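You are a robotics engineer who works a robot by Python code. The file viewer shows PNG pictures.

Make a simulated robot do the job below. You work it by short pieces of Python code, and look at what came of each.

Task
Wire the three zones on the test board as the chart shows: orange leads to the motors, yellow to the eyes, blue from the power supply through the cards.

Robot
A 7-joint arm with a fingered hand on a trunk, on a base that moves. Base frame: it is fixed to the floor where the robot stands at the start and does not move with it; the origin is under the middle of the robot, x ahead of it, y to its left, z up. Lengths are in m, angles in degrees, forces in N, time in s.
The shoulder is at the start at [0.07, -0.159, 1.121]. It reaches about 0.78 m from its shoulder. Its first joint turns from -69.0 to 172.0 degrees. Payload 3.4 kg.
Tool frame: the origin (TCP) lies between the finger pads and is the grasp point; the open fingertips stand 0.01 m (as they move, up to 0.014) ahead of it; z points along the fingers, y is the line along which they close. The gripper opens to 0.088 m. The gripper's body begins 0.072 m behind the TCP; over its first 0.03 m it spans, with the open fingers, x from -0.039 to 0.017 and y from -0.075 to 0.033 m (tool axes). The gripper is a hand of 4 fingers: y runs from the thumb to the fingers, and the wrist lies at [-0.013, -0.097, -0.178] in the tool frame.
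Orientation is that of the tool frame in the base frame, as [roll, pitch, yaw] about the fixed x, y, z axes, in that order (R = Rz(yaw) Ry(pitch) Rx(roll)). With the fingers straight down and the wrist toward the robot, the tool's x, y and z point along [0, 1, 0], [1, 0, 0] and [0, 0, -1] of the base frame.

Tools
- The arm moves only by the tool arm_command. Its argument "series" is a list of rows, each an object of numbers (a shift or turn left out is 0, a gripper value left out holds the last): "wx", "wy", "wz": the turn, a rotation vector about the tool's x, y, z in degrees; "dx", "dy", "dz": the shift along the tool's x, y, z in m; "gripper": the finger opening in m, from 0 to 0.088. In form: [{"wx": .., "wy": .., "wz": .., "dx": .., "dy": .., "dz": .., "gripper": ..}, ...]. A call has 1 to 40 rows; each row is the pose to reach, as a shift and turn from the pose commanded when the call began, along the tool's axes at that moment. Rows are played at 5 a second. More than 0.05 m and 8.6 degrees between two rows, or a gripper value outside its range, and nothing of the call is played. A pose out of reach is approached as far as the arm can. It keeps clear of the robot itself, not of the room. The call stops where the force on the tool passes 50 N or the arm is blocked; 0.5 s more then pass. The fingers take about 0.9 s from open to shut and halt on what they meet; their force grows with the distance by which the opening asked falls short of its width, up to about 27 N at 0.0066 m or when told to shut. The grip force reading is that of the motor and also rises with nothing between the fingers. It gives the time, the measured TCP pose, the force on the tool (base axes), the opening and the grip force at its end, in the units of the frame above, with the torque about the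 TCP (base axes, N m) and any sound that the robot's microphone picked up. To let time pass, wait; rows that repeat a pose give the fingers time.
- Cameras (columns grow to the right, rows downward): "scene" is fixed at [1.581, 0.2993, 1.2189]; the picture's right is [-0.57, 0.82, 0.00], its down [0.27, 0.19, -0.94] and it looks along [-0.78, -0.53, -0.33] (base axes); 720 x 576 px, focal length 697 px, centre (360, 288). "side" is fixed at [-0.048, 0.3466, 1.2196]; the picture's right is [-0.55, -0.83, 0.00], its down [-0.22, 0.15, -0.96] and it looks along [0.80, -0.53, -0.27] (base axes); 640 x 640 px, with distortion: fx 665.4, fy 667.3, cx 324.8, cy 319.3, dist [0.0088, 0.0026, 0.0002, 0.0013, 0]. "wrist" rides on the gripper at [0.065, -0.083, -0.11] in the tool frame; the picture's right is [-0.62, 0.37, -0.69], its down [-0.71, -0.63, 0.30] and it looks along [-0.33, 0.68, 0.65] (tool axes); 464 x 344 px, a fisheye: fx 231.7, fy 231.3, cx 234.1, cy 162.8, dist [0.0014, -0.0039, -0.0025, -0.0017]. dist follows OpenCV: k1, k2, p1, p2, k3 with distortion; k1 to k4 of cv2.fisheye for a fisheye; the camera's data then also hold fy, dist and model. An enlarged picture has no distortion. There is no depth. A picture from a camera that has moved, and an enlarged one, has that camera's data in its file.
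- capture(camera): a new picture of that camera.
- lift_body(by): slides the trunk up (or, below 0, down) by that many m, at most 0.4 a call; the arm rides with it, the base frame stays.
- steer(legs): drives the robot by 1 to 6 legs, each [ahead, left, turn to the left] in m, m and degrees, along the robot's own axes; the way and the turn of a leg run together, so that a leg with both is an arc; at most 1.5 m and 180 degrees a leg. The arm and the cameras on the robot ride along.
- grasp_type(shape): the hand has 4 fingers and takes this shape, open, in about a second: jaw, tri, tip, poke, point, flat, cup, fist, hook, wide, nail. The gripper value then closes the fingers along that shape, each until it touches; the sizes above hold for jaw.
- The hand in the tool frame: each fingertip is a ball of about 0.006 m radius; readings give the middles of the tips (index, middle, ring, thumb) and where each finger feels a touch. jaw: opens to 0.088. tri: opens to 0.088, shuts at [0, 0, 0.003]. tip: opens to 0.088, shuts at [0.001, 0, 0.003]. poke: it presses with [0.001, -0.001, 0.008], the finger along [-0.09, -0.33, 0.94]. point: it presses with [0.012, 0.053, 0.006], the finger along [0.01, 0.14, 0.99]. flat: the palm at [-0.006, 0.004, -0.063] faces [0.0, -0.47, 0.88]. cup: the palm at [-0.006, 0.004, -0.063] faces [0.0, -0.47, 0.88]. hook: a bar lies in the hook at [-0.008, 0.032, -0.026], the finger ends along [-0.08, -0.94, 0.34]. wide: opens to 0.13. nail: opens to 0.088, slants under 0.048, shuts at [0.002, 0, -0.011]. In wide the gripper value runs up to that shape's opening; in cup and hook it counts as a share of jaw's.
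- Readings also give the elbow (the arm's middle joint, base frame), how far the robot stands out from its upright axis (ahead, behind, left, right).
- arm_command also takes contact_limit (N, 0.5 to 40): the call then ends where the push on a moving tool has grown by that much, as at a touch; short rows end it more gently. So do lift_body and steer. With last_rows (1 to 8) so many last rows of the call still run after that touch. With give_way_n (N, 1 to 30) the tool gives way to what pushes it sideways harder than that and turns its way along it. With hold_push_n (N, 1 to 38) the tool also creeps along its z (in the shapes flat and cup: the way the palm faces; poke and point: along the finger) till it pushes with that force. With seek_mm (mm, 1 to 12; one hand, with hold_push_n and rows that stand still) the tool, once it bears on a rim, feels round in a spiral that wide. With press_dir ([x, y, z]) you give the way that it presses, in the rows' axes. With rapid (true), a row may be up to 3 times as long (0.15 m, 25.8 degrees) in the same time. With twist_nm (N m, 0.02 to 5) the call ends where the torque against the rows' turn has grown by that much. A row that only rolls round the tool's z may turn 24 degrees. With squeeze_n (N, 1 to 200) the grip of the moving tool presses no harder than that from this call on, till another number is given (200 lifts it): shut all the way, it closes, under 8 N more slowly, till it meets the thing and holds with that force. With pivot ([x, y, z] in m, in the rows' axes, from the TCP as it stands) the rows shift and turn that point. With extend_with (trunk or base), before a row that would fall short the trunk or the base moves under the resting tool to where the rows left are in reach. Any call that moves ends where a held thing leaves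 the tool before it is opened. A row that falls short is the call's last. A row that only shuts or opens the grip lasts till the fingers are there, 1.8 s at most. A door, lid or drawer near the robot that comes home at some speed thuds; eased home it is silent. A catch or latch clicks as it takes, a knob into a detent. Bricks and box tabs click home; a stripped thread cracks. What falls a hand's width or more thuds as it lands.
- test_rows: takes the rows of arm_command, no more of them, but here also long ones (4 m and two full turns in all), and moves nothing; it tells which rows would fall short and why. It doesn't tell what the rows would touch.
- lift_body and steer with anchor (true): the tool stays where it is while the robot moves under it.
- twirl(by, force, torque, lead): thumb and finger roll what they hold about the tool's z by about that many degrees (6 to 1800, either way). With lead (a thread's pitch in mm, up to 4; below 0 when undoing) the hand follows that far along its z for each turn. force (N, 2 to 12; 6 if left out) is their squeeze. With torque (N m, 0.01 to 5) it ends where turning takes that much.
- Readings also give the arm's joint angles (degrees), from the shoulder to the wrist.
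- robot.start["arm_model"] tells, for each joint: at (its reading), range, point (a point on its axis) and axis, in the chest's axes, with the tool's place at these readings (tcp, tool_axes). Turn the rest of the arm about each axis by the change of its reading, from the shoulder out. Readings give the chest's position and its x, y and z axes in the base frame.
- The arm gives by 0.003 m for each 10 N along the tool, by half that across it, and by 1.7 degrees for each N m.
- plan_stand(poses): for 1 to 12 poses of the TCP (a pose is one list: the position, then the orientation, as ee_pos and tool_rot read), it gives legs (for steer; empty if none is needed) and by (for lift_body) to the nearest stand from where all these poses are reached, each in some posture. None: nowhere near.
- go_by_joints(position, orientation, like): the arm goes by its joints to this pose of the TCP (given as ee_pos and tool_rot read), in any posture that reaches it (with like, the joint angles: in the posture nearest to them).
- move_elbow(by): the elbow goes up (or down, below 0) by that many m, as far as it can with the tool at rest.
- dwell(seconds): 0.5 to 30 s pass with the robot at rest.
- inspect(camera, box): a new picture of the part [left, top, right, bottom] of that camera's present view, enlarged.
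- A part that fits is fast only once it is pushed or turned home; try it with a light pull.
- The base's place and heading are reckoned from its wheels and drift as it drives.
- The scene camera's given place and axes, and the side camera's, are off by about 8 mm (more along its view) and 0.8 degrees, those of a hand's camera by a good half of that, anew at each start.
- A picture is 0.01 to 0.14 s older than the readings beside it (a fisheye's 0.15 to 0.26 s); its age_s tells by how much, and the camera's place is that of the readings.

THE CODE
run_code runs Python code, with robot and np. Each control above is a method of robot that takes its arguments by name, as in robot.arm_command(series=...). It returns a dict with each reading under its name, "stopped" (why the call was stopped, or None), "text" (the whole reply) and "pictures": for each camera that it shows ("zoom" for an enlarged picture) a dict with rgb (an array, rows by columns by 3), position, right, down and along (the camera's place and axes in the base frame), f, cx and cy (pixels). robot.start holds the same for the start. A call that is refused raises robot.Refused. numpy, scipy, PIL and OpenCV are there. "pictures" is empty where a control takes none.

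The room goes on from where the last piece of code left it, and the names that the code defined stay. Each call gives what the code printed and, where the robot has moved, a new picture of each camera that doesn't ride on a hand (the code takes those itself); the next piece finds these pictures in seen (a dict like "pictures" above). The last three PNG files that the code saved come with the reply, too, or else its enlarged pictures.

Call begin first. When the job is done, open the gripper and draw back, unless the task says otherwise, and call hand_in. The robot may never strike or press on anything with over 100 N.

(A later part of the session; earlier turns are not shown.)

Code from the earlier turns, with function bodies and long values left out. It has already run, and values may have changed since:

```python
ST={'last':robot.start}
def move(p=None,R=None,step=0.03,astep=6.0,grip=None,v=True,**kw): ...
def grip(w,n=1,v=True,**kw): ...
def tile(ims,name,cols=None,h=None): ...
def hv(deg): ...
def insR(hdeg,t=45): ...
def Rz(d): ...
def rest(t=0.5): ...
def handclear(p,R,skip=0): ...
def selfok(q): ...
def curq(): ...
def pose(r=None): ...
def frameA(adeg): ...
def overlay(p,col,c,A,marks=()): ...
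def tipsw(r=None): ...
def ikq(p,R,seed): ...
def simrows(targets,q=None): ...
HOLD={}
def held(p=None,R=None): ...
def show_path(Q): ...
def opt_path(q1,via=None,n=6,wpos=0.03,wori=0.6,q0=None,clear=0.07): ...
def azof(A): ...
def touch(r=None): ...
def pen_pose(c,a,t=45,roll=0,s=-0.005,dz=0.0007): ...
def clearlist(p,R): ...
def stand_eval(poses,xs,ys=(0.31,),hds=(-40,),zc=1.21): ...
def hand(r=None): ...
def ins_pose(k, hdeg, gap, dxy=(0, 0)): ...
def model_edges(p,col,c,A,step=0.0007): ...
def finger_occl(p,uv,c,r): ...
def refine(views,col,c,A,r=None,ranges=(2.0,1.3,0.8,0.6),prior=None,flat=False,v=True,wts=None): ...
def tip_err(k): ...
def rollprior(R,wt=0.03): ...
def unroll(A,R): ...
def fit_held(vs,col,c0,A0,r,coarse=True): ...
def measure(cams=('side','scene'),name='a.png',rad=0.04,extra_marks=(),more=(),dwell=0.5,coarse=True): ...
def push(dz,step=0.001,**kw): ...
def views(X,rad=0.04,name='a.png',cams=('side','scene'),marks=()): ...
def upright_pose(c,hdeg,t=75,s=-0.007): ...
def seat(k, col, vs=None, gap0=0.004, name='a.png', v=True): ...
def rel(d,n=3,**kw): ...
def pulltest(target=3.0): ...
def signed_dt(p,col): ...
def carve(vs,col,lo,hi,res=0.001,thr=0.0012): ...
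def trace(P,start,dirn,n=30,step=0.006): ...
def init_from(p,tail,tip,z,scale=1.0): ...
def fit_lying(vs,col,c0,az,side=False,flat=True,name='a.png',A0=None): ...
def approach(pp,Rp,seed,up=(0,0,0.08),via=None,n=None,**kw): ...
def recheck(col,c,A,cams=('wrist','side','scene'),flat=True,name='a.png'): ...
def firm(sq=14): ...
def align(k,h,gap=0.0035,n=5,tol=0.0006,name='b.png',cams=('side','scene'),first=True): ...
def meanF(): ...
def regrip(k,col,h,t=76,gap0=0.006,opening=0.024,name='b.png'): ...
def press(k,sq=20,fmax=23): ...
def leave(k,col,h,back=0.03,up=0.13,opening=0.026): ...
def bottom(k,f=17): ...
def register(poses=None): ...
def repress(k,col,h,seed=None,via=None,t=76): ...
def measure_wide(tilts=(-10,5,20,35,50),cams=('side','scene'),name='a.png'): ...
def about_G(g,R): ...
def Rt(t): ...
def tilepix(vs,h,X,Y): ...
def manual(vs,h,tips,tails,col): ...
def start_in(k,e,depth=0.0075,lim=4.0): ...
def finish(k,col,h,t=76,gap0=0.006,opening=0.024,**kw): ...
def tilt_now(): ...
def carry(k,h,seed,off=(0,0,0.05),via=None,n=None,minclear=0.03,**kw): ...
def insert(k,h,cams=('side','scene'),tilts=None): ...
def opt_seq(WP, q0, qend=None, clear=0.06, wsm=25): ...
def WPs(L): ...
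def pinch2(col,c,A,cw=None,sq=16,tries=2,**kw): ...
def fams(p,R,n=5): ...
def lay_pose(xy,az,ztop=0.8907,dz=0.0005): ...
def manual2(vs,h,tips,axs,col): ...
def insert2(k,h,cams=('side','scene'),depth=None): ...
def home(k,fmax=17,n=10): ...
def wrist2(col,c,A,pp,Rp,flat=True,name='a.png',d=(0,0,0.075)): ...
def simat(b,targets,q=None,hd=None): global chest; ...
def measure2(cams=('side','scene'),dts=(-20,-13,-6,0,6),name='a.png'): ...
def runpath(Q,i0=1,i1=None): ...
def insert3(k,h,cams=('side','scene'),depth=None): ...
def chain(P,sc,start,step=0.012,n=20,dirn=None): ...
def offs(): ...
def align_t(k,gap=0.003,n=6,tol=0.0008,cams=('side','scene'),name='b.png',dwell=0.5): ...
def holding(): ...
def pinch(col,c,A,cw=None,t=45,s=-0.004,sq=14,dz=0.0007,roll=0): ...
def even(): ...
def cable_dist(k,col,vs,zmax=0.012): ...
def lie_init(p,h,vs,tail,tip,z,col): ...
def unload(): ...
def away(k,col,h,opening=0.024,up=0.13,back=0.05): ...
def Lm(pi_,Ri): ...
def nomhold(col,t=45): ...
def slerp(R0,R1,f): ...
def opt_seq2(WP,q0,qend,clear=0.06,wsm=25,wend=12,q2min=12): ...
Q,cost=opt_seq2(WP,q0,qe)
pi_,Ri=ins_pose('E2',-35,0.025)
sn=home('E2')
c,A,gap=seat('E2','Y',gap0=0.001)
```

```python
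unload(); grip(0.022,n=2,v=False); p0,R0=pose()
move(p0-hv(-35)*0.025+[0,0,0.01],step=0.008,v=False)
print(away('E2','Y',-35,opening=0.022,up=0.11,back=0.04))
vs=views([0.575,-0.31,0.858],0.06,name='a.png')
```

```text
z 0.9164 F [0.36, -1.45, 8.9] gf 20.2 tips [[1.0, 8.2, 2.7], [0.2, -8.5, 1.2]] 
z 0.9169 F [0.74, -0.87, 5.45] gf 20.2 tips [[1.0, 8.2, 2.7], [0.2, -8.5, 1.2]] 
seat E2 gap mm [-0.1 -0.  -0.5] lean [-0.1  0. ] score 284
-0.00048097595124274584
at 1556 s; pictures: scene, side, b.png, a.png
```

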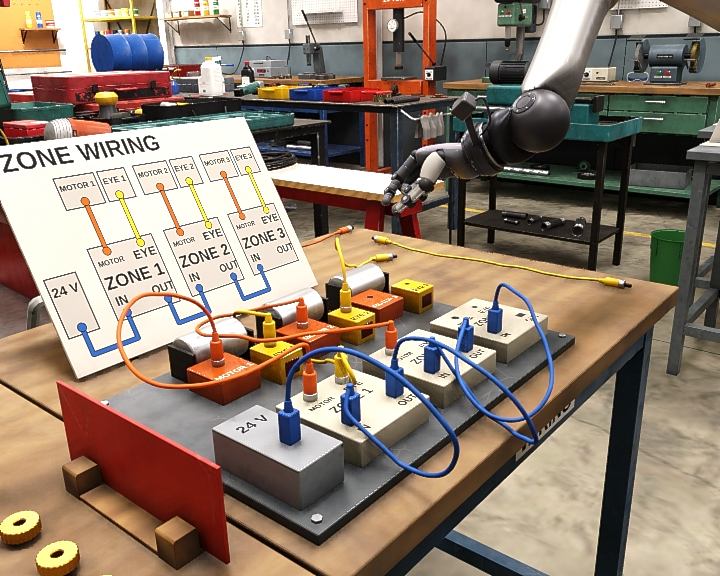

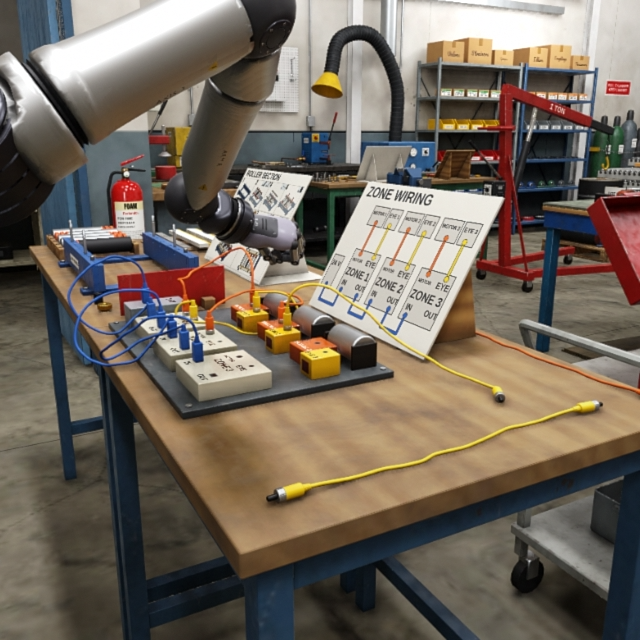

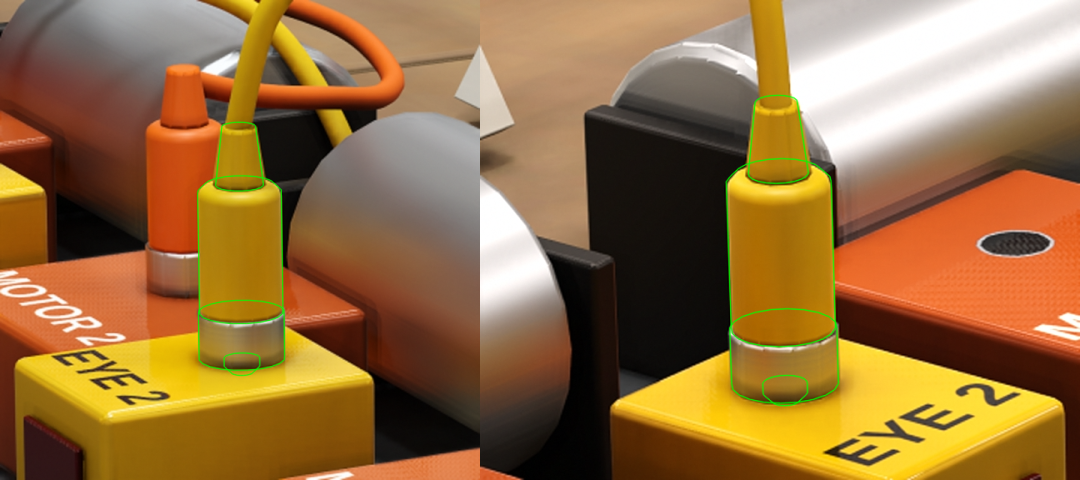

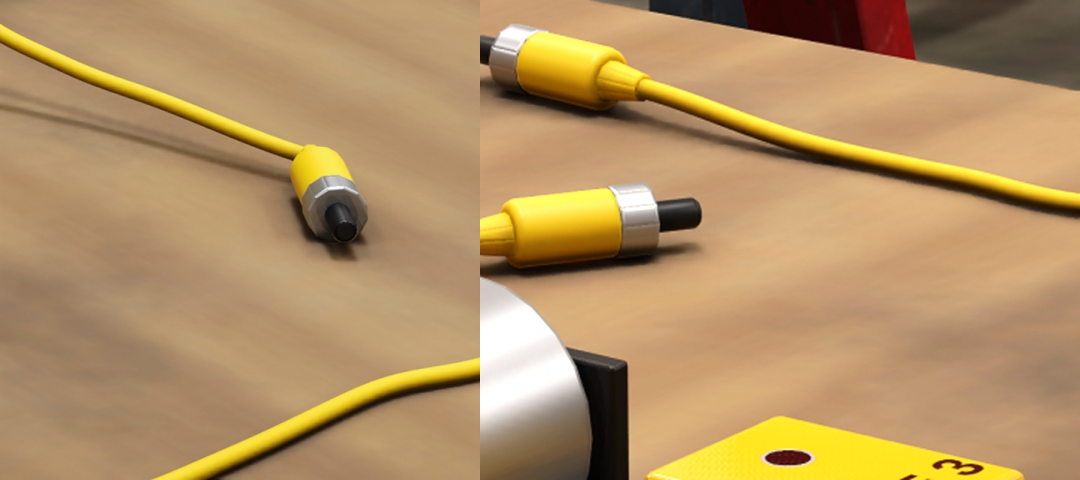

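```python
c,A=manual2(vs,480,[(345,231),(700,211)],[(316,162),(510,232)],'Y')
A=frameA(azof(A)); c[2]=0.8578
c,A=fit_lying(views(c,0.04,name=None),'Y',c,azof(A)); print(c,azof(A))
for t in (35,40,45):
    pp,Rp=pen_pose(c,A[:,0],t,s=-0.004,dz=-0.0002); print(t,clearlist(pp,Rp)); F=fams(pp,Rp)
    stand_eval([(pp,Rp)],xs=(0.62,0.70,0.76),ys=(0.31,0.36))
```

```text
manual2 [ 0.5854 -0.3506  0.8583] [-0.7987  0.6013 -0.0227] [0.0003 0.0009]
refine c [ 0.5857 -0.3514  0.8573] a [-0.7888  0.6147  0.    ] az 142.1 baz -127.9 ['116/147', '164/178']
[ 0.5857 -0.3514  0.8573] 142.07317148457395
35 [-0. -0. 12. 28. 55. 12. 23. 37. 34. 47. 32. 45. 70. 59. 72. 65. 15. 56.]
(0.62, 0.31, -40) [49]
(0.7, 0.31, -40) [58]
(0.76, 0.31, -40) [60]
(0.62, 0.36, -40) ['--']
(0.7, 0.36, -40) [24]
(0.76, 0.36, -40) [30]
40 [ 0.  0. 11. 26. 51. 11. 21. 33. 33. 46. 31. 44. 68. 55. 66. 50.  6. 47.]
(0.62, 0.31, -40) [40]
(0.7, 0.31, -40) [51]
(0.76, 0.31, -40) [54]
(0.62, 0.36, -40) ['--']
(0.7, 0.36, -40) ['--']
(0.76, 0.36, -40) [9]
45 [ 0.  0. 10. 23. 46. 10. 19. 29. 32. 46. 30. 43. 65. 50. 60. 36. -1. 39.]
(0.62, 0.31, -40) [29]
(0.7, 0.31, -40) [44]
(0.76, 0.31, -40) [48]
(0.62, 0.36, -40) ['--']
(0.7, 0.36, -40) ['--']
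(0.76, 0.36, -40) ['--']
at 1556 s; pictures: a.png
```

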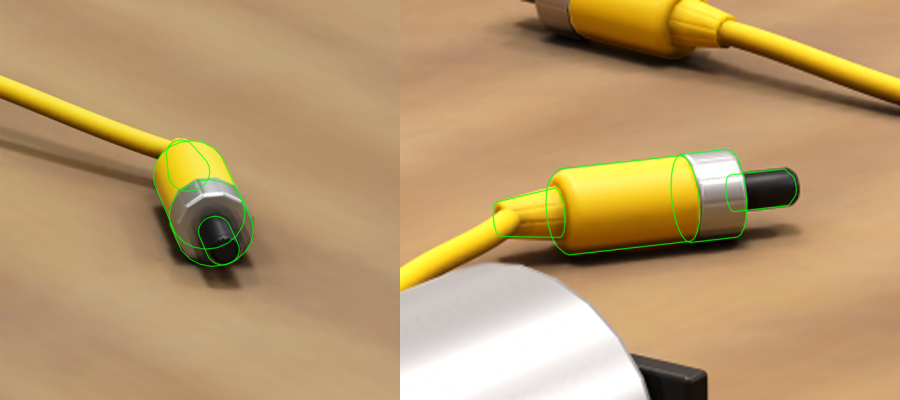

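```python
for t in (-10,-20,-30):
    pp,Rp=pen_pose(c,A[:,0],t,s=0.0,dz=0.001); print(t,clearlist(pp,Rp)); F=fams(pp,Rp)
for az in (200,215,230):
    pl,Rl=pen_pose([0.625,-0.19,0.858],hv(az),-20,s=0,dz=0.001); print(az,clearlist(pl,Rl)); F=fams(pl,Rl,3)
    pl,Rl=pen_pose([0.625,-0.19,0.858],hv(az),45,s=-0.004,dz=0.0); print('  pen',clearlist(pl,Rl)); F=fams(pl,Rl,3)
print(curq())
```

```text
-10 [  1.   1.  19.  40.  73.  16.  33.  52.  32.  34.  32.  34.  62.  67.  84. 133.  97. 123.]
    41 [80, 67, 58, 43, 77, 39, -91]
    41 [92, 61, 28, 43, 96, 31, -90]
    41 [89, 64, 38, 43, -92, -34, 90]
    41 [96, 56, 10, 43, -67, -26, 87]
    41 [87, 33, -44, 43, 46, -22, 31]
-20 [  1.   1.  19.  39.  70.  15.  32.  50.  29.  27.  29.  29.  54.  60.  77. 123. 111. 124.]
    49 [90, 71, 42, 52, -107, -27, 105]
    49 [82, 73, 55, 52, 69, 29, -77]
    49 [96, 68, 28, 52, 79, 23, -73]
    49 [102, 57, 1, 52, -79, -13, 107]
    49 [92, 37, -37, 52, 77, -12, -5]
-30 [  1.   1.  18.  37.  65.  14.  30.  46.  24.  20.  24.  22.  44.  52.  66. 107. 126. 122.]
    54 [82, 77, 54, 57, 54, 20, -57]
    54 [98, 71, 25, 57, 54, 14, -43]
    54 [104, 62, 3, 57, 40, 8, -12]
    54 [103, 57, -6, 57, 9, 6, 29]
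    38 [86, 76, 47, 57, -126, -19, 125]
200 [  2.   2.  20.  40.  71.  16.  33.  51.  29.  28.  29.  29.  55.  61.  77. 123. 126. 125.]
    49 [121, 47, -38, 88, -78, 44, 70]
    47 [42, 100, 94, 88, -31, -9, -24]
    45 [83, 101, 61, 88, -62, -15, 0]
  pen [ 1.  1. 11. 24. 47. 11. 20. 30. 33. 47. 31. 44. 66. 51. 61. 72. 21. 49.]
    42 [111, 20, -21, 102, 45, 40, -55]
    42 [118, 47, -3, 102, 39, 58, -81]
    42 [109, 72, 25, 102, 27, 72, -104]
215 [  2.   2.  20.  40.  71.  16.  33.  51.  29.  28.  29.  29.  55.  61.  77. 123. 126. 125.]
    57 [113, 46, -38, 79, -89, 55, 74]
    47 [103, 99, 45, 79, -39, -29, -36]
    29 [141, 69, -30, 79, 49, -31, -93]
  pen [ 1.  1. 11. 24. 47. 11. 20. 30. 33. 47. 31. 44. 66. 51. 61. 94. 21. 54.]
    36 [115, 29, -21, 107, 19, 48, -52]
    36 [108, 85, 29, 107, 11, 64, -115]
    2 [121, 44, -14, 107, -161, -54, 110]
230 [  2.   2.  20.  40.  71.  16.  33.  51.  29.  28.  29.  29.  55.  61.  77. 123. 126. 125.]
    55 [97, 91, 45, 67, -19, -42, -61]
    48 [104, 46, -38, 67, -96, 66, 74]
    40 [129, 93, 16, 67, -25, -43, -57]
  pen [ 1.  1. 11. 24. 47. 11. 20. 30. 33. 47. 31. 44. 66. 51. 61. 94. 21. 54.]
    34 [116, 33, -26, 110, -4, 53, -47]
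    34 [96, 95, 43, 110, -1, 50, -125]
[140.4  46.9  12.2 119.7  36.6  67.7   3.7]
at 1556 s; pictures: none, as the robot has not moved
```

```python
pp,Rp=pen_pose(c,A[:,0],-20,s=0.0,dz=0.001)
q=ikq(pp,Rp,[102,52,-10,52,-75,-8,107]); qu,mm,cl=simrows([(pp+[0,0,0.07],Rp)],q); print(q.round(0),qu.round(0),mm)
Q,cl,so=opt_path(qu,[(0.76,-0.13,1.08),(0.65,-0.22,1.04)],5); show_path(Q)
if cl>0.04 and so>0.03:
    runpath(Q)
    move(pp+[0,0,0.025],Rp,step=0.015,v=False)
    c,A,cw=recheck('Y',c,A)
```

```text
[101.  52. -10.  52. -55.  -8.  95.] [121.  51. -20.  62. -58. -12.  92.] 48.55479298792402
path cost 10.3 clear 0.071 self 0.112
[140.  47.  12. 120.  37.  68.   4.] [ 0.86  -0.155  1.034] a [ 0.54 -0.47 -0.7 ] y [-0.57 -0.81  0.11] elbow [0.6  0.03 1.34]
[155.  31. -14. 130.  27.  57.  23.] [ 0.792 -0.153  1.057] a [ 0.53 -0.51 -0.68] y [-0.53 -0.82  0.2 ] elbow [0.61 0.08 1.41]
[155.  21. -33. 128.   9.  41.  41.] [ 0.717 -0.181  1.051] a [ 0.49 -0.45 -0.75] y [-0.52 -0.84  0.16] elbow [0.64 0.11 1.43]
[151.  26. -44. 112. -12.  20.  58.] [ 0.651 -0.231  1.03 ] a [ 0.45 -0.32 -0.83] y [-0.54 -0.84  0.03] elbow [0.63 0.08 1.41]
[139.  38. -38.  88. -35.   3.  76.] [ 0.619 -0.292  0.98 ] a [ 0.37 -0.19 -0.91] y [-0.54 -0.84 -0.04] elbow [0.61 0.04 1.35]
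[121.  51. -20.  62. -58. -12.  92.] [ 0.585 -0.351  0.931] a [ 0.27 -0.21 -0.94] y [-0.61 -0.79  0.  ] elbow [0.59 0.01 1.27]
t=1562.1 pos [0.586, -0.3498, 0.9301] rot [-179.9, -19.9, -37.4] F [-0.3, -0.1, -0.6] T [0.01, -0.01, 0.01] w 0.0223 gf 0.0 stop None
  q [121.3, 49.5, -21.9, 62.2, -54.1, -10.7, 90.2]
refine c [ 0.5856 -0.3514  0.8574] a [-0.7892  0.6141  0.    ] az 142.1 baz -127.9 ['68/84', '109/151', '151/181']
moved mm [-0.1 -0.1  0.1] wrist offset [-1.2  0.7  0. ]
at 1564 s; pictures: scene, side, a.png
```

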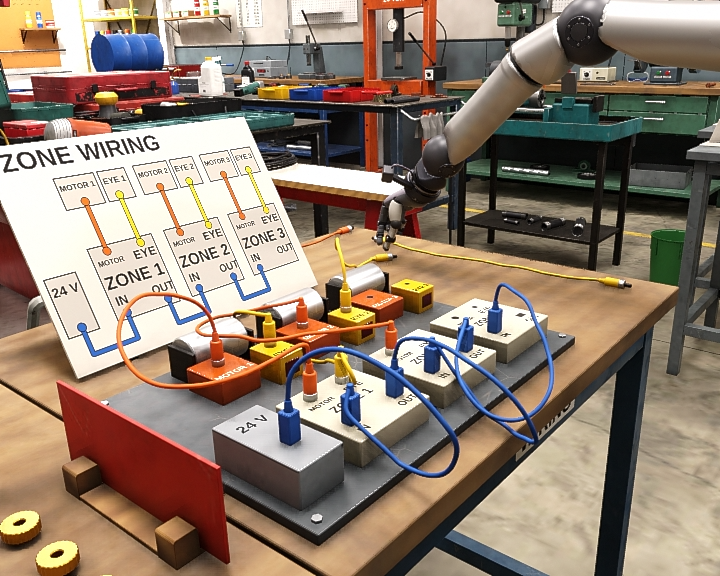

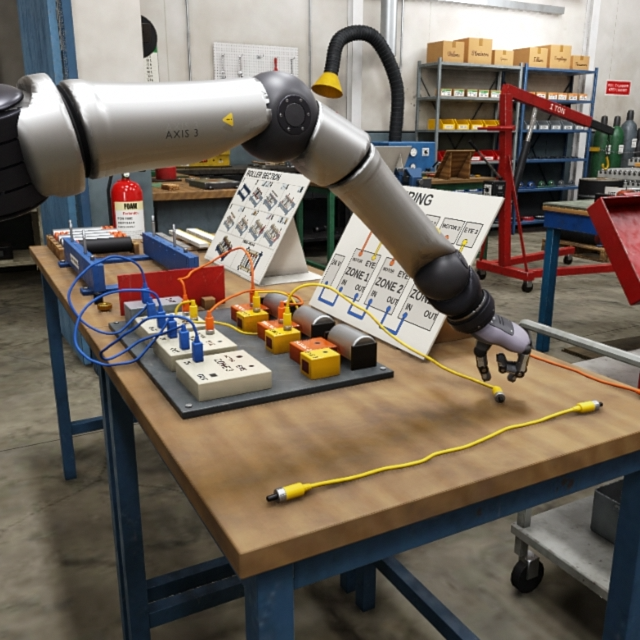

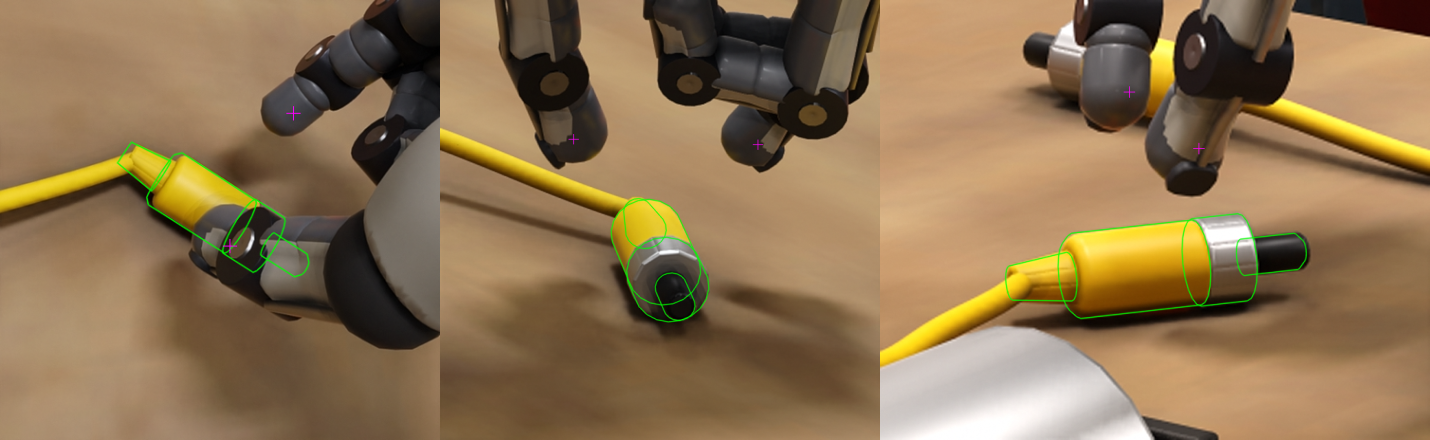

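```python
pp,Rp=pinch2('Y',c,A,(cw+c)/2,t=-20,s=0.0,sq=10,dz=0.0008,tries=1)
print(even())
pl,Rl=pp-c+np.array([0.595,-0.19,c[2]]),Rz(200-azof(A))@Rp
L=[(pp+[0,0,0.01],Rp),(pp+[0.01,0.03,0.05],Rz(10)@Rp),((pp+pl)/2+[0.01,0,0.07],Rz(30)@Rp),(pl+[0,0,0.05],Rl),(pl+[0,0,0.006],Rl)]
print(simrows(L))
if touch():
    for p_,R_ in L:
        move(p_,R_,step=0.012,astep=6,v=False); hand()
        if not holding(): break
    print(curq())
    vs=views(held()[0],0.045,marks=[held()[0]])
```

```text
at pinch: err mm [0.8 1.3 0.6] F [-0.3, -0.6, 0.9] stopped ['touch: [-, -, -, [-0.0053, -0.0191, 0.0091]]']
   w 0.0107 gf 4.3 idx [ 0.8 11.3  2.9] thb [  0.2 -11.5   1.6] ['touch: [[0.0003, 0.0068, 0.0034], -, -, [-0.0002, -0.0085, 0.0031]]']
in hand c [-0.4  0.8  3.8] tilt -19.7 skew 0.1 b [-0.     1.     0.003]
True
(array([ 147.6227,   64.6775,  -42.5474,   87.0546, -104.3838,   27.2046,   73.3278]), np.float64(18.011395400636616), np.float64(0.020922887003734465))
   w 0.0107 gf 4.3 idx [ 0.8 11.3  2.9] thb [  0.2 -11.5   1.6] ['touch: [[0.0014, 0.0065, 0.0034], -, -, [0.0002, -0.0066, 0.0024]]']
   w 0.0113 gf 4.9 idx [ 0.8 11.3  2.9] thb [  1.2 -12.4   1.7] ['touch: [[0.0014, 0.007, 0.0028], -, -, [0.0013, -0.0071, 0.0036]]']
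   w 0.0108 gf 4.4 idx [ 0.8 11.3  2.9] thb [  1.2 -12.4   1.7] ['touch: [[0.001, 0.0073, 0.0037], -, -, [0.0013, -0.007, 0.004]]']
   w 0.0108 gf 4.2 idx [ 0.8 11.3  2.9] thb [  1.2 -12.4   1.7] ['touch: [[0.0015, 0.0069, 0.0039], -, -, [0.0016, -0.0071, 0.0028]]']
   w 0.0108 gf 4.6 idx [ 0.8 11.3  2.9] thb [  1.2 -12.4   1.7] ['touch: [[0.0009, 0.0073, 0.0026], -, -, [0.0015, -0.0072, 0.0027]]']
[144.   62.7 -41.8  87.6 -99.2  29.6  70.5]
at 1576 s; pictures: scene, side, a.png
```

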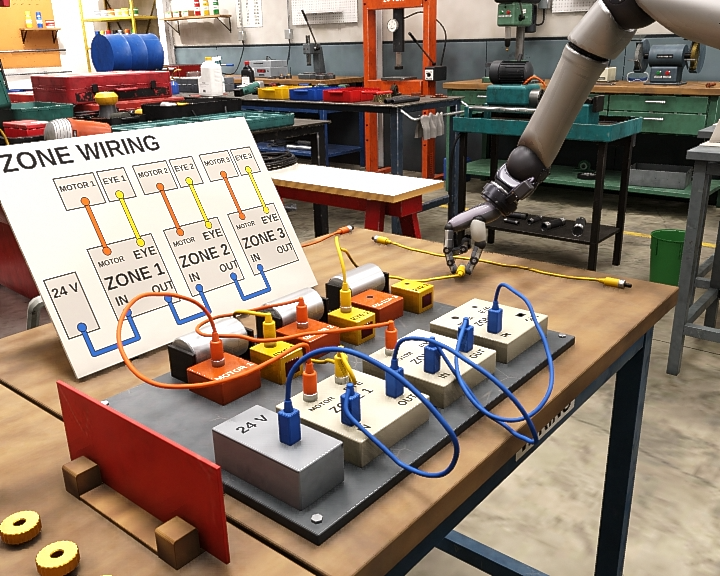

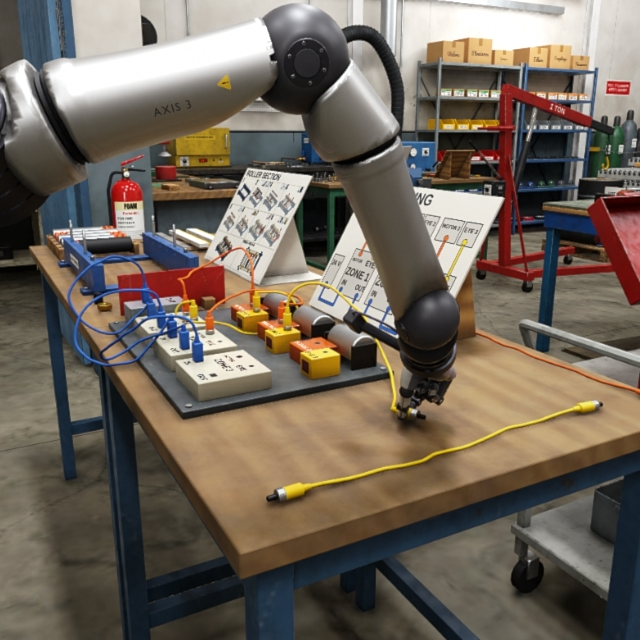

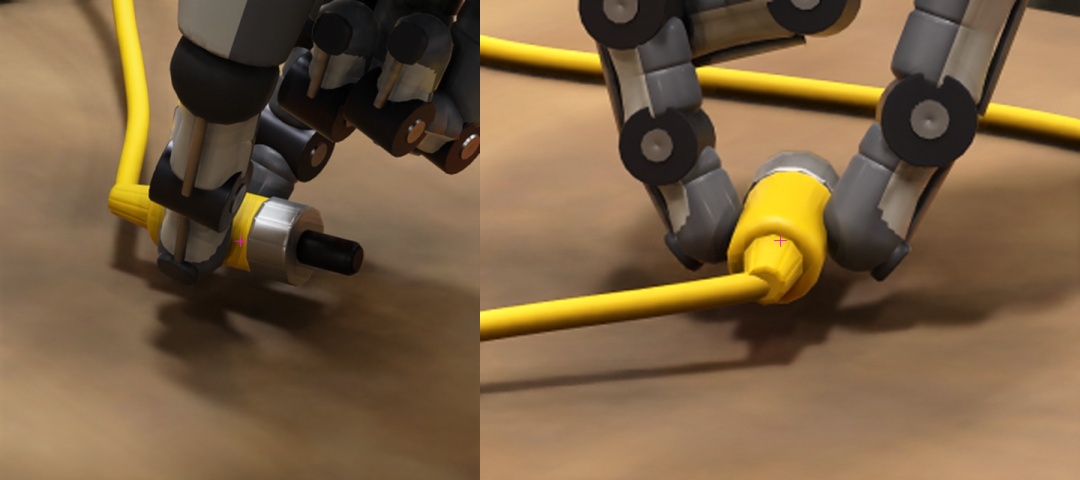

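```python
r=move(pl+[0,0,0.0003],Rl,step=0.002,contact_limit=2,v=False); hand()
c,A=held(); grip(0.016,n=3,v=False); rest(0.5); grip(0.022,n=2,v=False)
p0,R0=pose(); move(p0+[0,0,0.03],R0,step=0.008,v=False); HOLD.clear()
c[2]=0.8576; A=frameA(azof(A))
c,A,cw=recheck('Y',c,A); print(c,azof(A))
```

```text
w 0.0108 gf 3.8 idx [ 0.8 11.3  2.9] thb [  1.2 -12.4   1.7] ['touch: [[0.001, 0.007, 0.0031], -, -, [0.0012, -0.0072, 0.004]]']
refine c [ 0.5933 -0.1889  0.8576] a [-0.9232 -0.3843  0.    ] az -157.4 baz -67.4 ['35/65', '164/195', '85/107']
moved mm [-0.8 -0.  -0. ] wrist offset [-0.2  0.4 -0. ]
[ 0.5933 -0.1889  0.8576] -157.40092136187246
at 1582 s; pictures: scene, side, a.png
```

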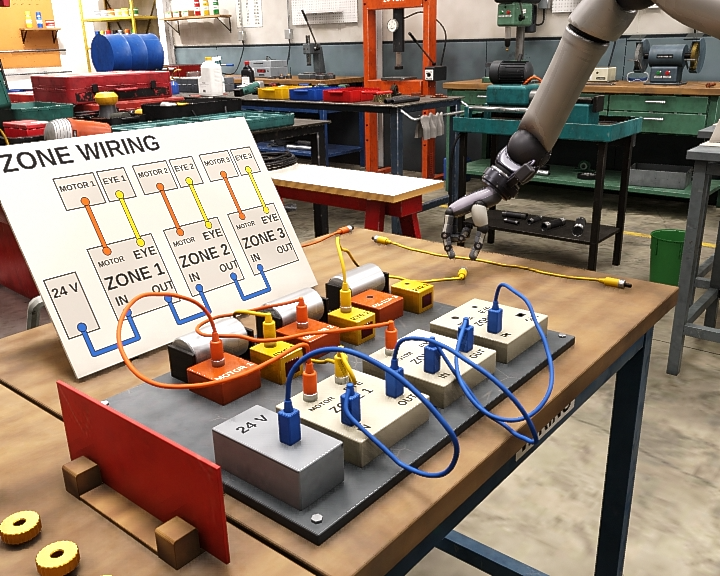

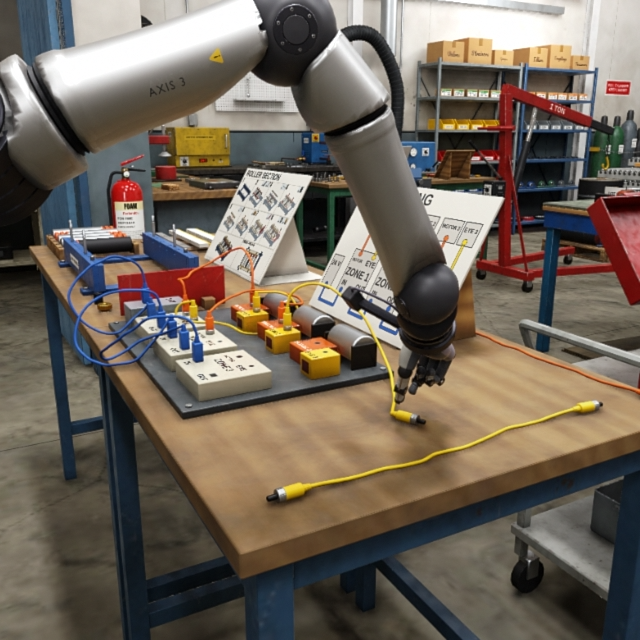

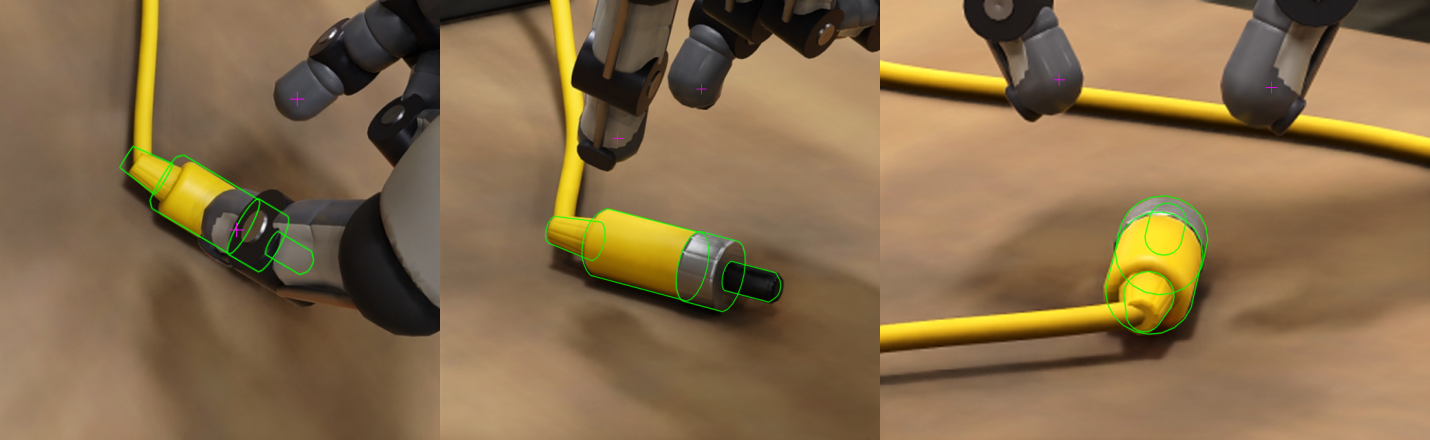

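```python
p0,R0=pose(); move(p0+[0,0,0.05],R0,step=0.02,v=False)
pp,Rp=pen_pose(c,A[:,0],46,s=-0.004,dz=0.0); print(clearlist(pp,Rp))
q=ikq(pp,Rp,[113,30,-15,102,42,46,-62]); qu,mm,cl=simrows([(pp+[0,0,0.07],Rp)],q); print(q.round(0),qu.round(0),mm)
Q,cl,so=opt_path(qu,[(0.59,-0.18,0.96)],5); show_path(Q)
nomhold('Y',46)
for h in (15,30,45):
    pi_,Ri=ins_pose('2E',h,-0.0105); print(h,handclear(pi_,Ri,2)); fams(pi_,Ri,3)
HOLD.clear()
```

```text
[ 1.  1. 10. 23. 45. 10. 19. 29. 32. 46. 30. 44. 65. 50. 59. 92. 18. 51.]
[114.  28. -21. 105.  34.  46. -55.] [128.  24. -29. 113.  35.  41. -59.] 30.854822759499456
path cost 8.6 clear 0.071 self 0.160
[ 150.   48.  -53.   95. -100.   36.   80.] [ 0.595 -0.188  0.944] a [ 0.32  0.12 -0.94] y [ 0.34 -0.94  0.  ] elbow [0.55 0.04 1.34]
[147.  39. -53. 105. -74.  34.  53.] [ 0.593 -0.185  0.951] a [ 0.15 -0.03 -0.99] y [ 0.36 -0.93  0.08] elbow [0.58 0.05 1.37]
[144.  31. -51. 113. -47.  32.  25.] [ 0.591 -0.183  0.955] a [-0.06 -0.16 -0.99] y [ 0.37 -0.92  0.12] elbow [0.62 0.06 1.38]
[140.  28. -45. 117. -20.  33.  -3.] [ 0.593 -0.184  0.947] a [-0.26 -0.24 -0.94] y [ 0.4  -0.91  0.12] elbow [0.65 0.05 1.37]
[134.  25. -37. 117.   8.  36. -31.] [ 0.596 -0.186  0.938] a [-0.46 -0.29 -0.84] y [ 0.41 -0.91  0.08] elbow [0.67 0.05 1.36]
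[128.  24. -29. 113.  35.  41. -59.] [ 0.599 -0.187  0.929] a [-0.66 -0.28 -0.69] y [ 0.38 -0.92 -0.  ] elbow [0.69 0.04 1.34]
15 (np.float64(0.02263549127308185), 5)
    35 [120, 16, -11, 108, -33, 47, 67]
    35 [120, 46, 10, 108, -23, 32, 26]
    35 [103, 67, 40, 108, -2, 27, -17]
30 (np.float64(0.02263549127308185), 5)
    43 [96, 70, 49, 100, 4, 7, -36]
    43 [108, 64, 33, 100, -38, 9, 13]
    43 [119, 48, 10, 100, -63, 22, 53]
45 (np.float64(0.02263549127308185), 5)
    54 [105, 62, 36, 89, 26, -15, -59]
    54 [90, 68, 58, 89, -15, -14, -26]
    53 [117, 32, -4, 89, -92, 41, 87]
at 1583 s; pictures: scene, side
```

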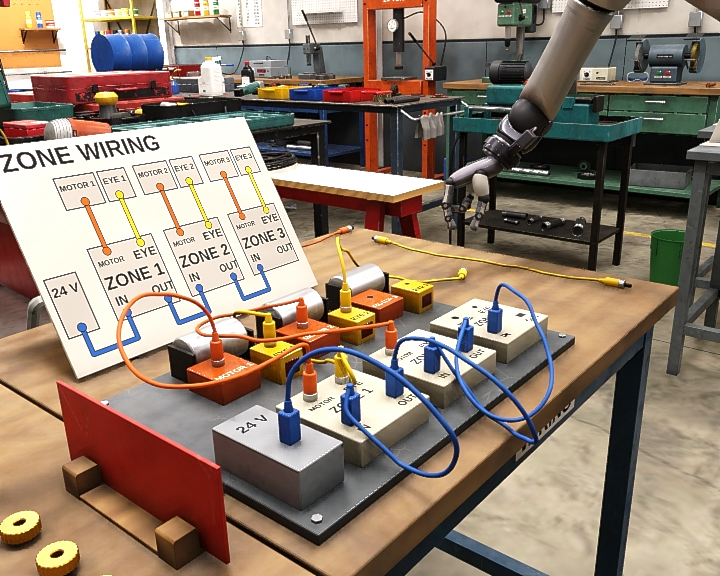

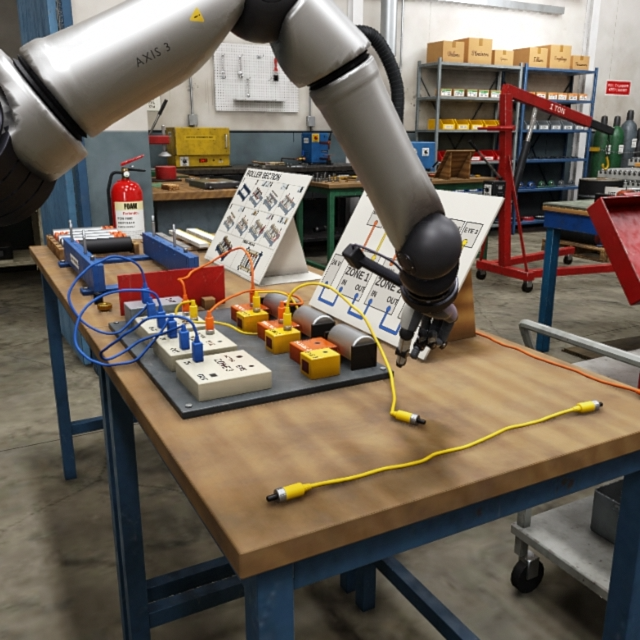

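```python
runpath(Q)
move(pp+[0,0,0.025],Rp,step=0.015,v=False)
c,A,cw=recheck('Y',c,A)
pp,Rp=pen_pose(cw,A[:,0],46,s=-0.004,dz=0.0)
nomhold('Y',46)
h=25; pi_,Ri=ins_pose('2E',h,0.0)
qi=ikq(pi_,Ri,[100,66,42,102,5,14,-30]); qe,mm,cl=simrows([(pi_+[0,0,0.045],Ri)],qi); print(qi.round(0),qe.round(0),mm)
q0,mm,_=simrows([(pp+[0.005,0,0.04],Rp)])
R2=insR(15,46)
WP=WPs([((0.63,-0.17,0.99),0.01,slerp(Rp,R2,0.12),10),((0.70,-0.14,1.09),0.012,slerp(Rp,R2,0.35),14),((0.81,-0.12,1.17),0.012,slerp(Rp,R2,0.6),16),((0.94,-0.11,1.19),0.012,slerp(Rp,R2,0.85),16),((1.06,-0.11,1.14),0.012,R2,12),((1.08,-0.10,1.05),0.012,R2,8),((1.01,-0.085,0.99),0.008,Ri,5),(pi_+[0,0,0.045],0.002,Ri,1)])
Qb,cost=opt_seq2(WP,q0,qe); show_path(Qb); print([round(float(selfok(q)),3) for q in Qb])
HOLD.clear()
```

```text
t=1589.4 pos [0.5996, -0.1822, 0.9296] rot [-180.0, 46.0, 22.8] F [0.7, 0.7, -0.5] T [0.0, 0.0, 0.0] w 0.0199 gf 0.0 stop None
  q [127.0, 21.3, -29.4, 113.5, 35.3, 40.3, -56.3]
refine c [ 0.5935 -0.189   0.8575] a [-0.9282 -0.372   0.    ] az -158.2 baz -68.2 ['26/54', '178/200', '97/107']
moved mm [ 0.1 -0.2 -0.1] wrist offset [ 3.2  3.3 -0.2]
[101.  70.  45. 104.   4.  13. -31.] [121.  69.  30. 109.  17.  13. -39.] 35.347754323217075
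seq cost 17.2 clear 0.038 self 0.054
[120.  22. -26. 110.  37.  42. -55.] [ 0.607 -0.184  0.899] a [-0.93 -0.37 -0.  ] y [ 0.37 -0.93 -0.  ] elbow [0.71 0.04 1.31]
[140.  12. -37. 117.  34.  18. -50.] [ 0.63  -0.171  0.99 ] a [-0.92 -0.32 -0.23] y [ 0.34 -0.94 -0.05] elbow [0.71 0.1  1.4 ]
[159.   8. -41. 112.  30. -19. -44.] [ 0.701 -0.145  1.086] a [-0.74 -0.26 -0.62] y [ 0.43 -0.89 -0.14] elbow [0.67 0.16 1.45]
[160.   8. -34.  95.  34. -46. -35.] [ 0.812 -0.125  1.165] a [-0.5  -0.17 -0.85] y [ 0.58 -0.79 -0.19] elbow [0.67 0.16 1.45]
[158.  14. -16.  92.  40. -34. -24.] [ 0.941 -0.112  1.189] a [-0.22 -0.11 -0.97] y [ 0.56 -0.83 -0.03] elbow [0.66 0.14 1.45]
[142.  21.   7.  86.  43. -10. -18.] [ 1.059 -0.11   1.14 ] a [-0.01 -0.01 -1.  ] y [ 0.42 -0.91  0.01] elbow [0.69 0.08 1.39]
[126.  30.  23.  86.  37.   6. -20.] [ 1.079 -0.1    1.051] a [-0.01  0.01 -1.  ] y [ 0.36 -0.93 -0.01] elbow [0.69 0.04 1.33]
[122.  49.  29.  98.  25.  10. -30.] [ 1.011 -0.085  0.996] a [-0.02  0.02 -1.  ] y [ 0.42 -0.91 -0.03] elbow [0.62 0.01 1.29]
[123.  69.  28. 109.  17.  13. -39.] [ 0.932 -0.078  0.969] a [ 0. -0. -1.] y [ 0.42 -0.91  0.  ] elbow [0.53 0.01 1.24]
[0.179, 0.119, 0.056, 0.054, 0.073, 0.131, 0.175, 0.211, 0.229]
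at 1591 s; pictures: scene, side, a.png
```

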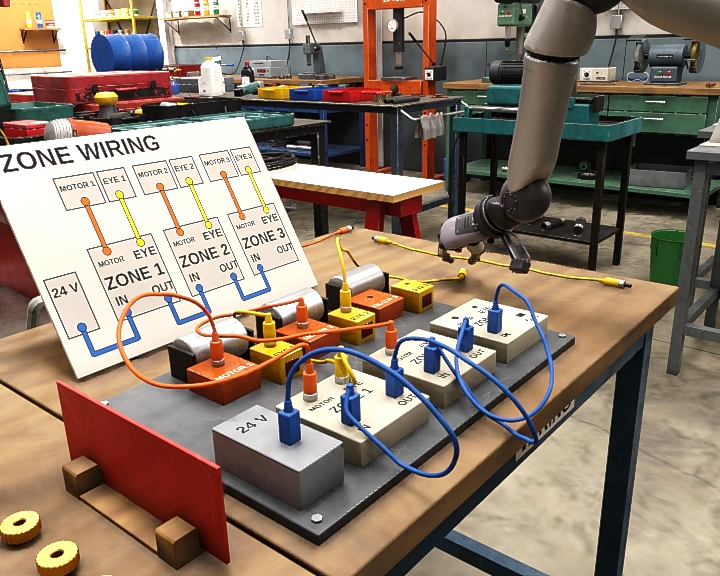

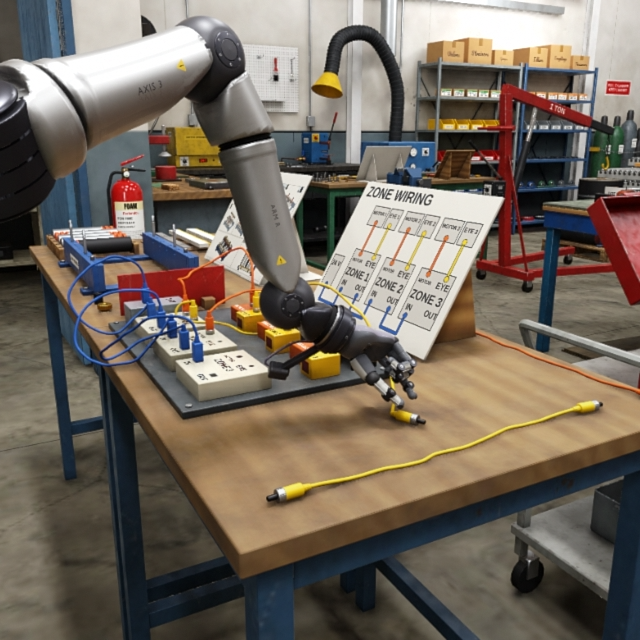

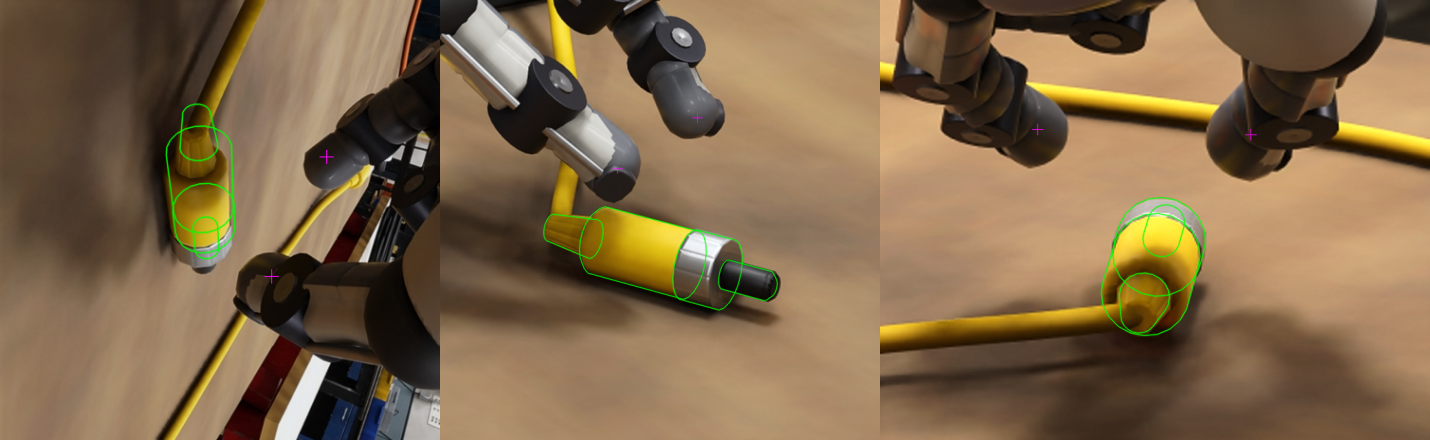

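```python
pp,Rp=pen_pose(c,A[:,0],46,s=-0.004,dz=0.0)
print(pose()[0]-pp, ST['last']['ee_pos'])
c2,A2=wrist2('Y',c,A,pp,Rp,d=(0,0,0.06)); print((c2-c)*1000)
move(pp+[0,0,0.02],Rp,step=0.012,v=False)
rest(); vs=views(c+[0,0,0.008],0.045,cams=('wrist','side','scene'),name=None)
tile([overlay(p,'Y',c2,A2,tipsw()[[0,3]]) for p in vs],'b.png',h=440)
```

```text
[-0.0002 -0.002   0.0238] [0.5993, -0.1869, 0.8831]
refine c [ 0.5917 -0.1893  0.8566] a [-0.9304 -0.3665  0.    ] az -158.5 baz -68.5 ['61/76', '151/169']
[-1.7222 -0.2169 -0.9252]
at 1595 s; pictures: scene, side, a.png, b.png
```

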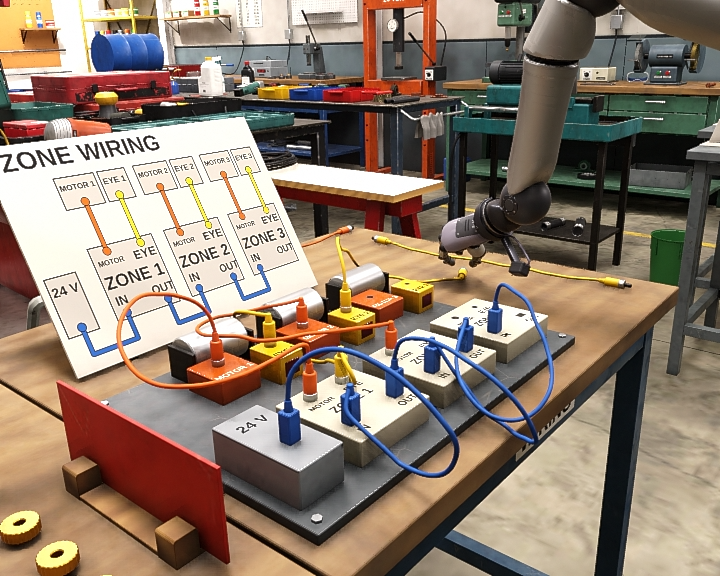

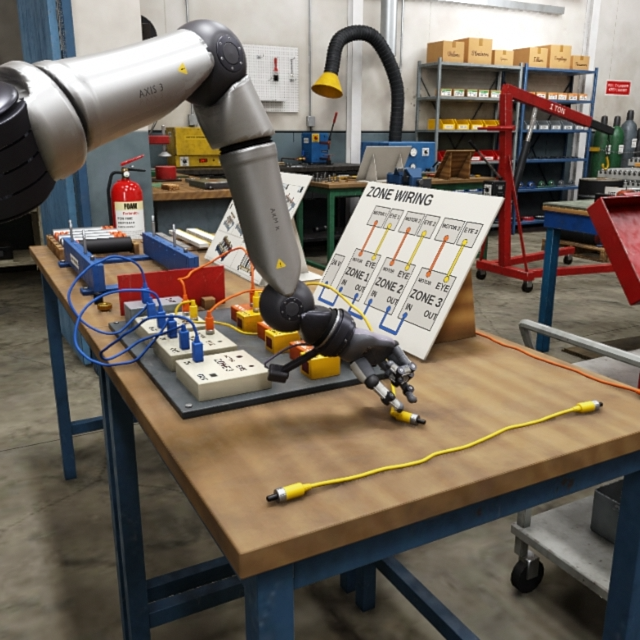

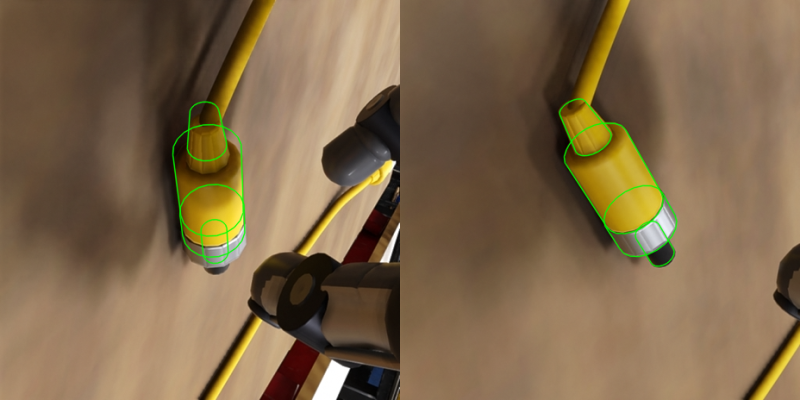

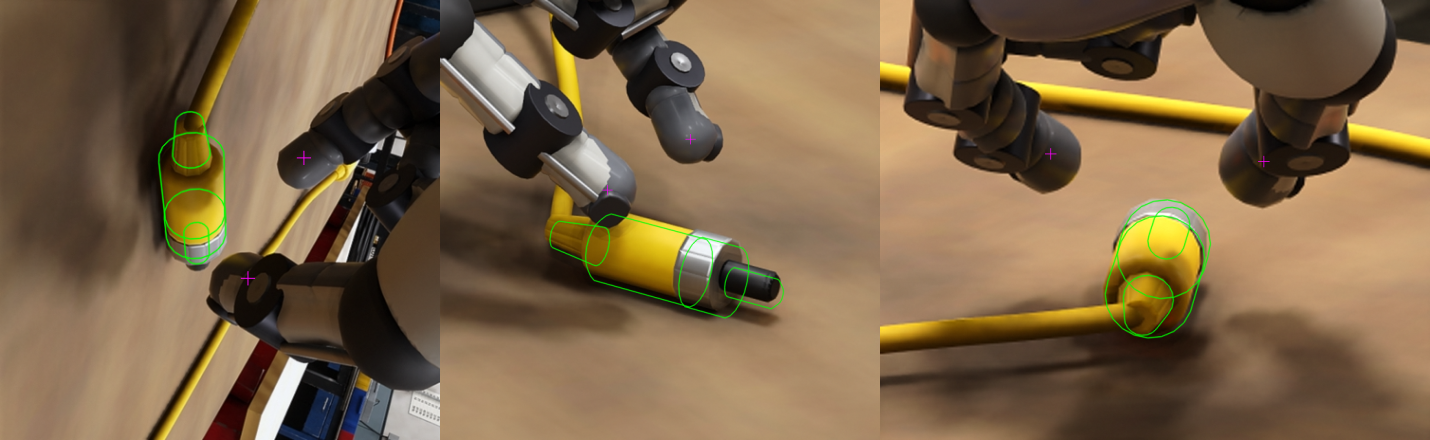

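```python
cm=(c+c2)/2; cm[1]+=0.0005; cm[2]=0.8576
pp,Rp=pinch2('Y',c,A,cm,t=46,s=-0.004,sq=16,dz=0.0)
print(even())
if even():
    move(pp+[0.001,0,0.01],Rp,step=0.004,v=False); hand()
    move(pp+[0.005,0,0.04],Rp,step=0.012,v=False); hand()
    if holding(): measure2(); print(offs())
```

```text
at pinch: err mm [ 0.2 -1.2 -0.4] F [-0.8, -0.7, 1.7] None ['touch: [[0.0017, 0.0174, 0.0102], -, -, [0.0022, -0.0212, 0.0101]]']
z 0.8589 F [-0.47, -0.28, 0.67] gf 0.1 tips [[-0.3, 16.6, 3.7], [0.0, -17.7, 1.6]] 
   err mm [ 0.3 -0.8 -0.4] ['touch: [-, -, -, [0.0019, -0.0189, 0.0099]]']
   w 0.0091 gf 7.3 idx [0.9 9.6 4.1] thb [  0.8 -12.    2. ] ['touch: [[0.0009, 0.0064, 0.0039], -, -, [-0.0001, -0.0084, 0.0015]]']
in hand c [-4.3 -0.7  5.4] tilt 45.7 skew 0.2 b [0.006 1.    0.001]
at pinch: err mm [ 0.4 -1.   0.9] F [0.0, -0.6, -0.5] None []
z 0.8602 F [-0.27, 0.39, 0.13] gf 0.1 tips [[-0.1, 17.1, 4.6], [0.9, -17.6, 2.6]] 
   err mm [-0.1  1.3  0.9] []
   w 0.0086 gf 6.7 idx [1.5 8.7 4.3] thb [  0.4 -12.1   1.6] ['touch: [[0.0012, 0.0072, 0.005], -, -, [0.0004, -0.0075, 0.0021]]']
in hand c [-2.   0.7  6.4] tilt 45.7 skew -0.4 b [-0.005  1.     0.005]
True
   w 0.0086 gf 7.1 idx [1.5 8.7 4.3] thb [  0.4 -12.1   1.6] ['touch: [[0.001, 0.0055, 0.0044], -, -, [-0.0002, -0.0081, 0.0015]]']
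   w 0.0087 gf 7.6 idx [1.5 8.7 4.3] thb [  0.5 -13.6   2. ] ['touch: [[0.0011, 0.0059, 0.0031], -, -, [0.0017, -0.0082, 0.0023]]']
[66, 187, 93, 186, 185, 186, 187, 185, 185, 185]
refine c [ 0.5997 -0.1875  0.8976] a [-0.9331 -0.3593 -0.0109] az -158.9 baz -68.9 ['133/137', '66/71']
in hand c [-1.   0.8  4.4] tilt 46.9 skew -1.0 b [-0.006  1.     0.018]
   w 0.0087 gf 7.4 idx [1.5 8.7 4.3] thb [  0.5 -13.6   2. ] ['touch: [[0.0009, 0.0055, 0.0045], -, -, [0.0006, -0.0082, 0.0019]]']
0.6
at 1610 s; pictures: scene, side, a.png
```

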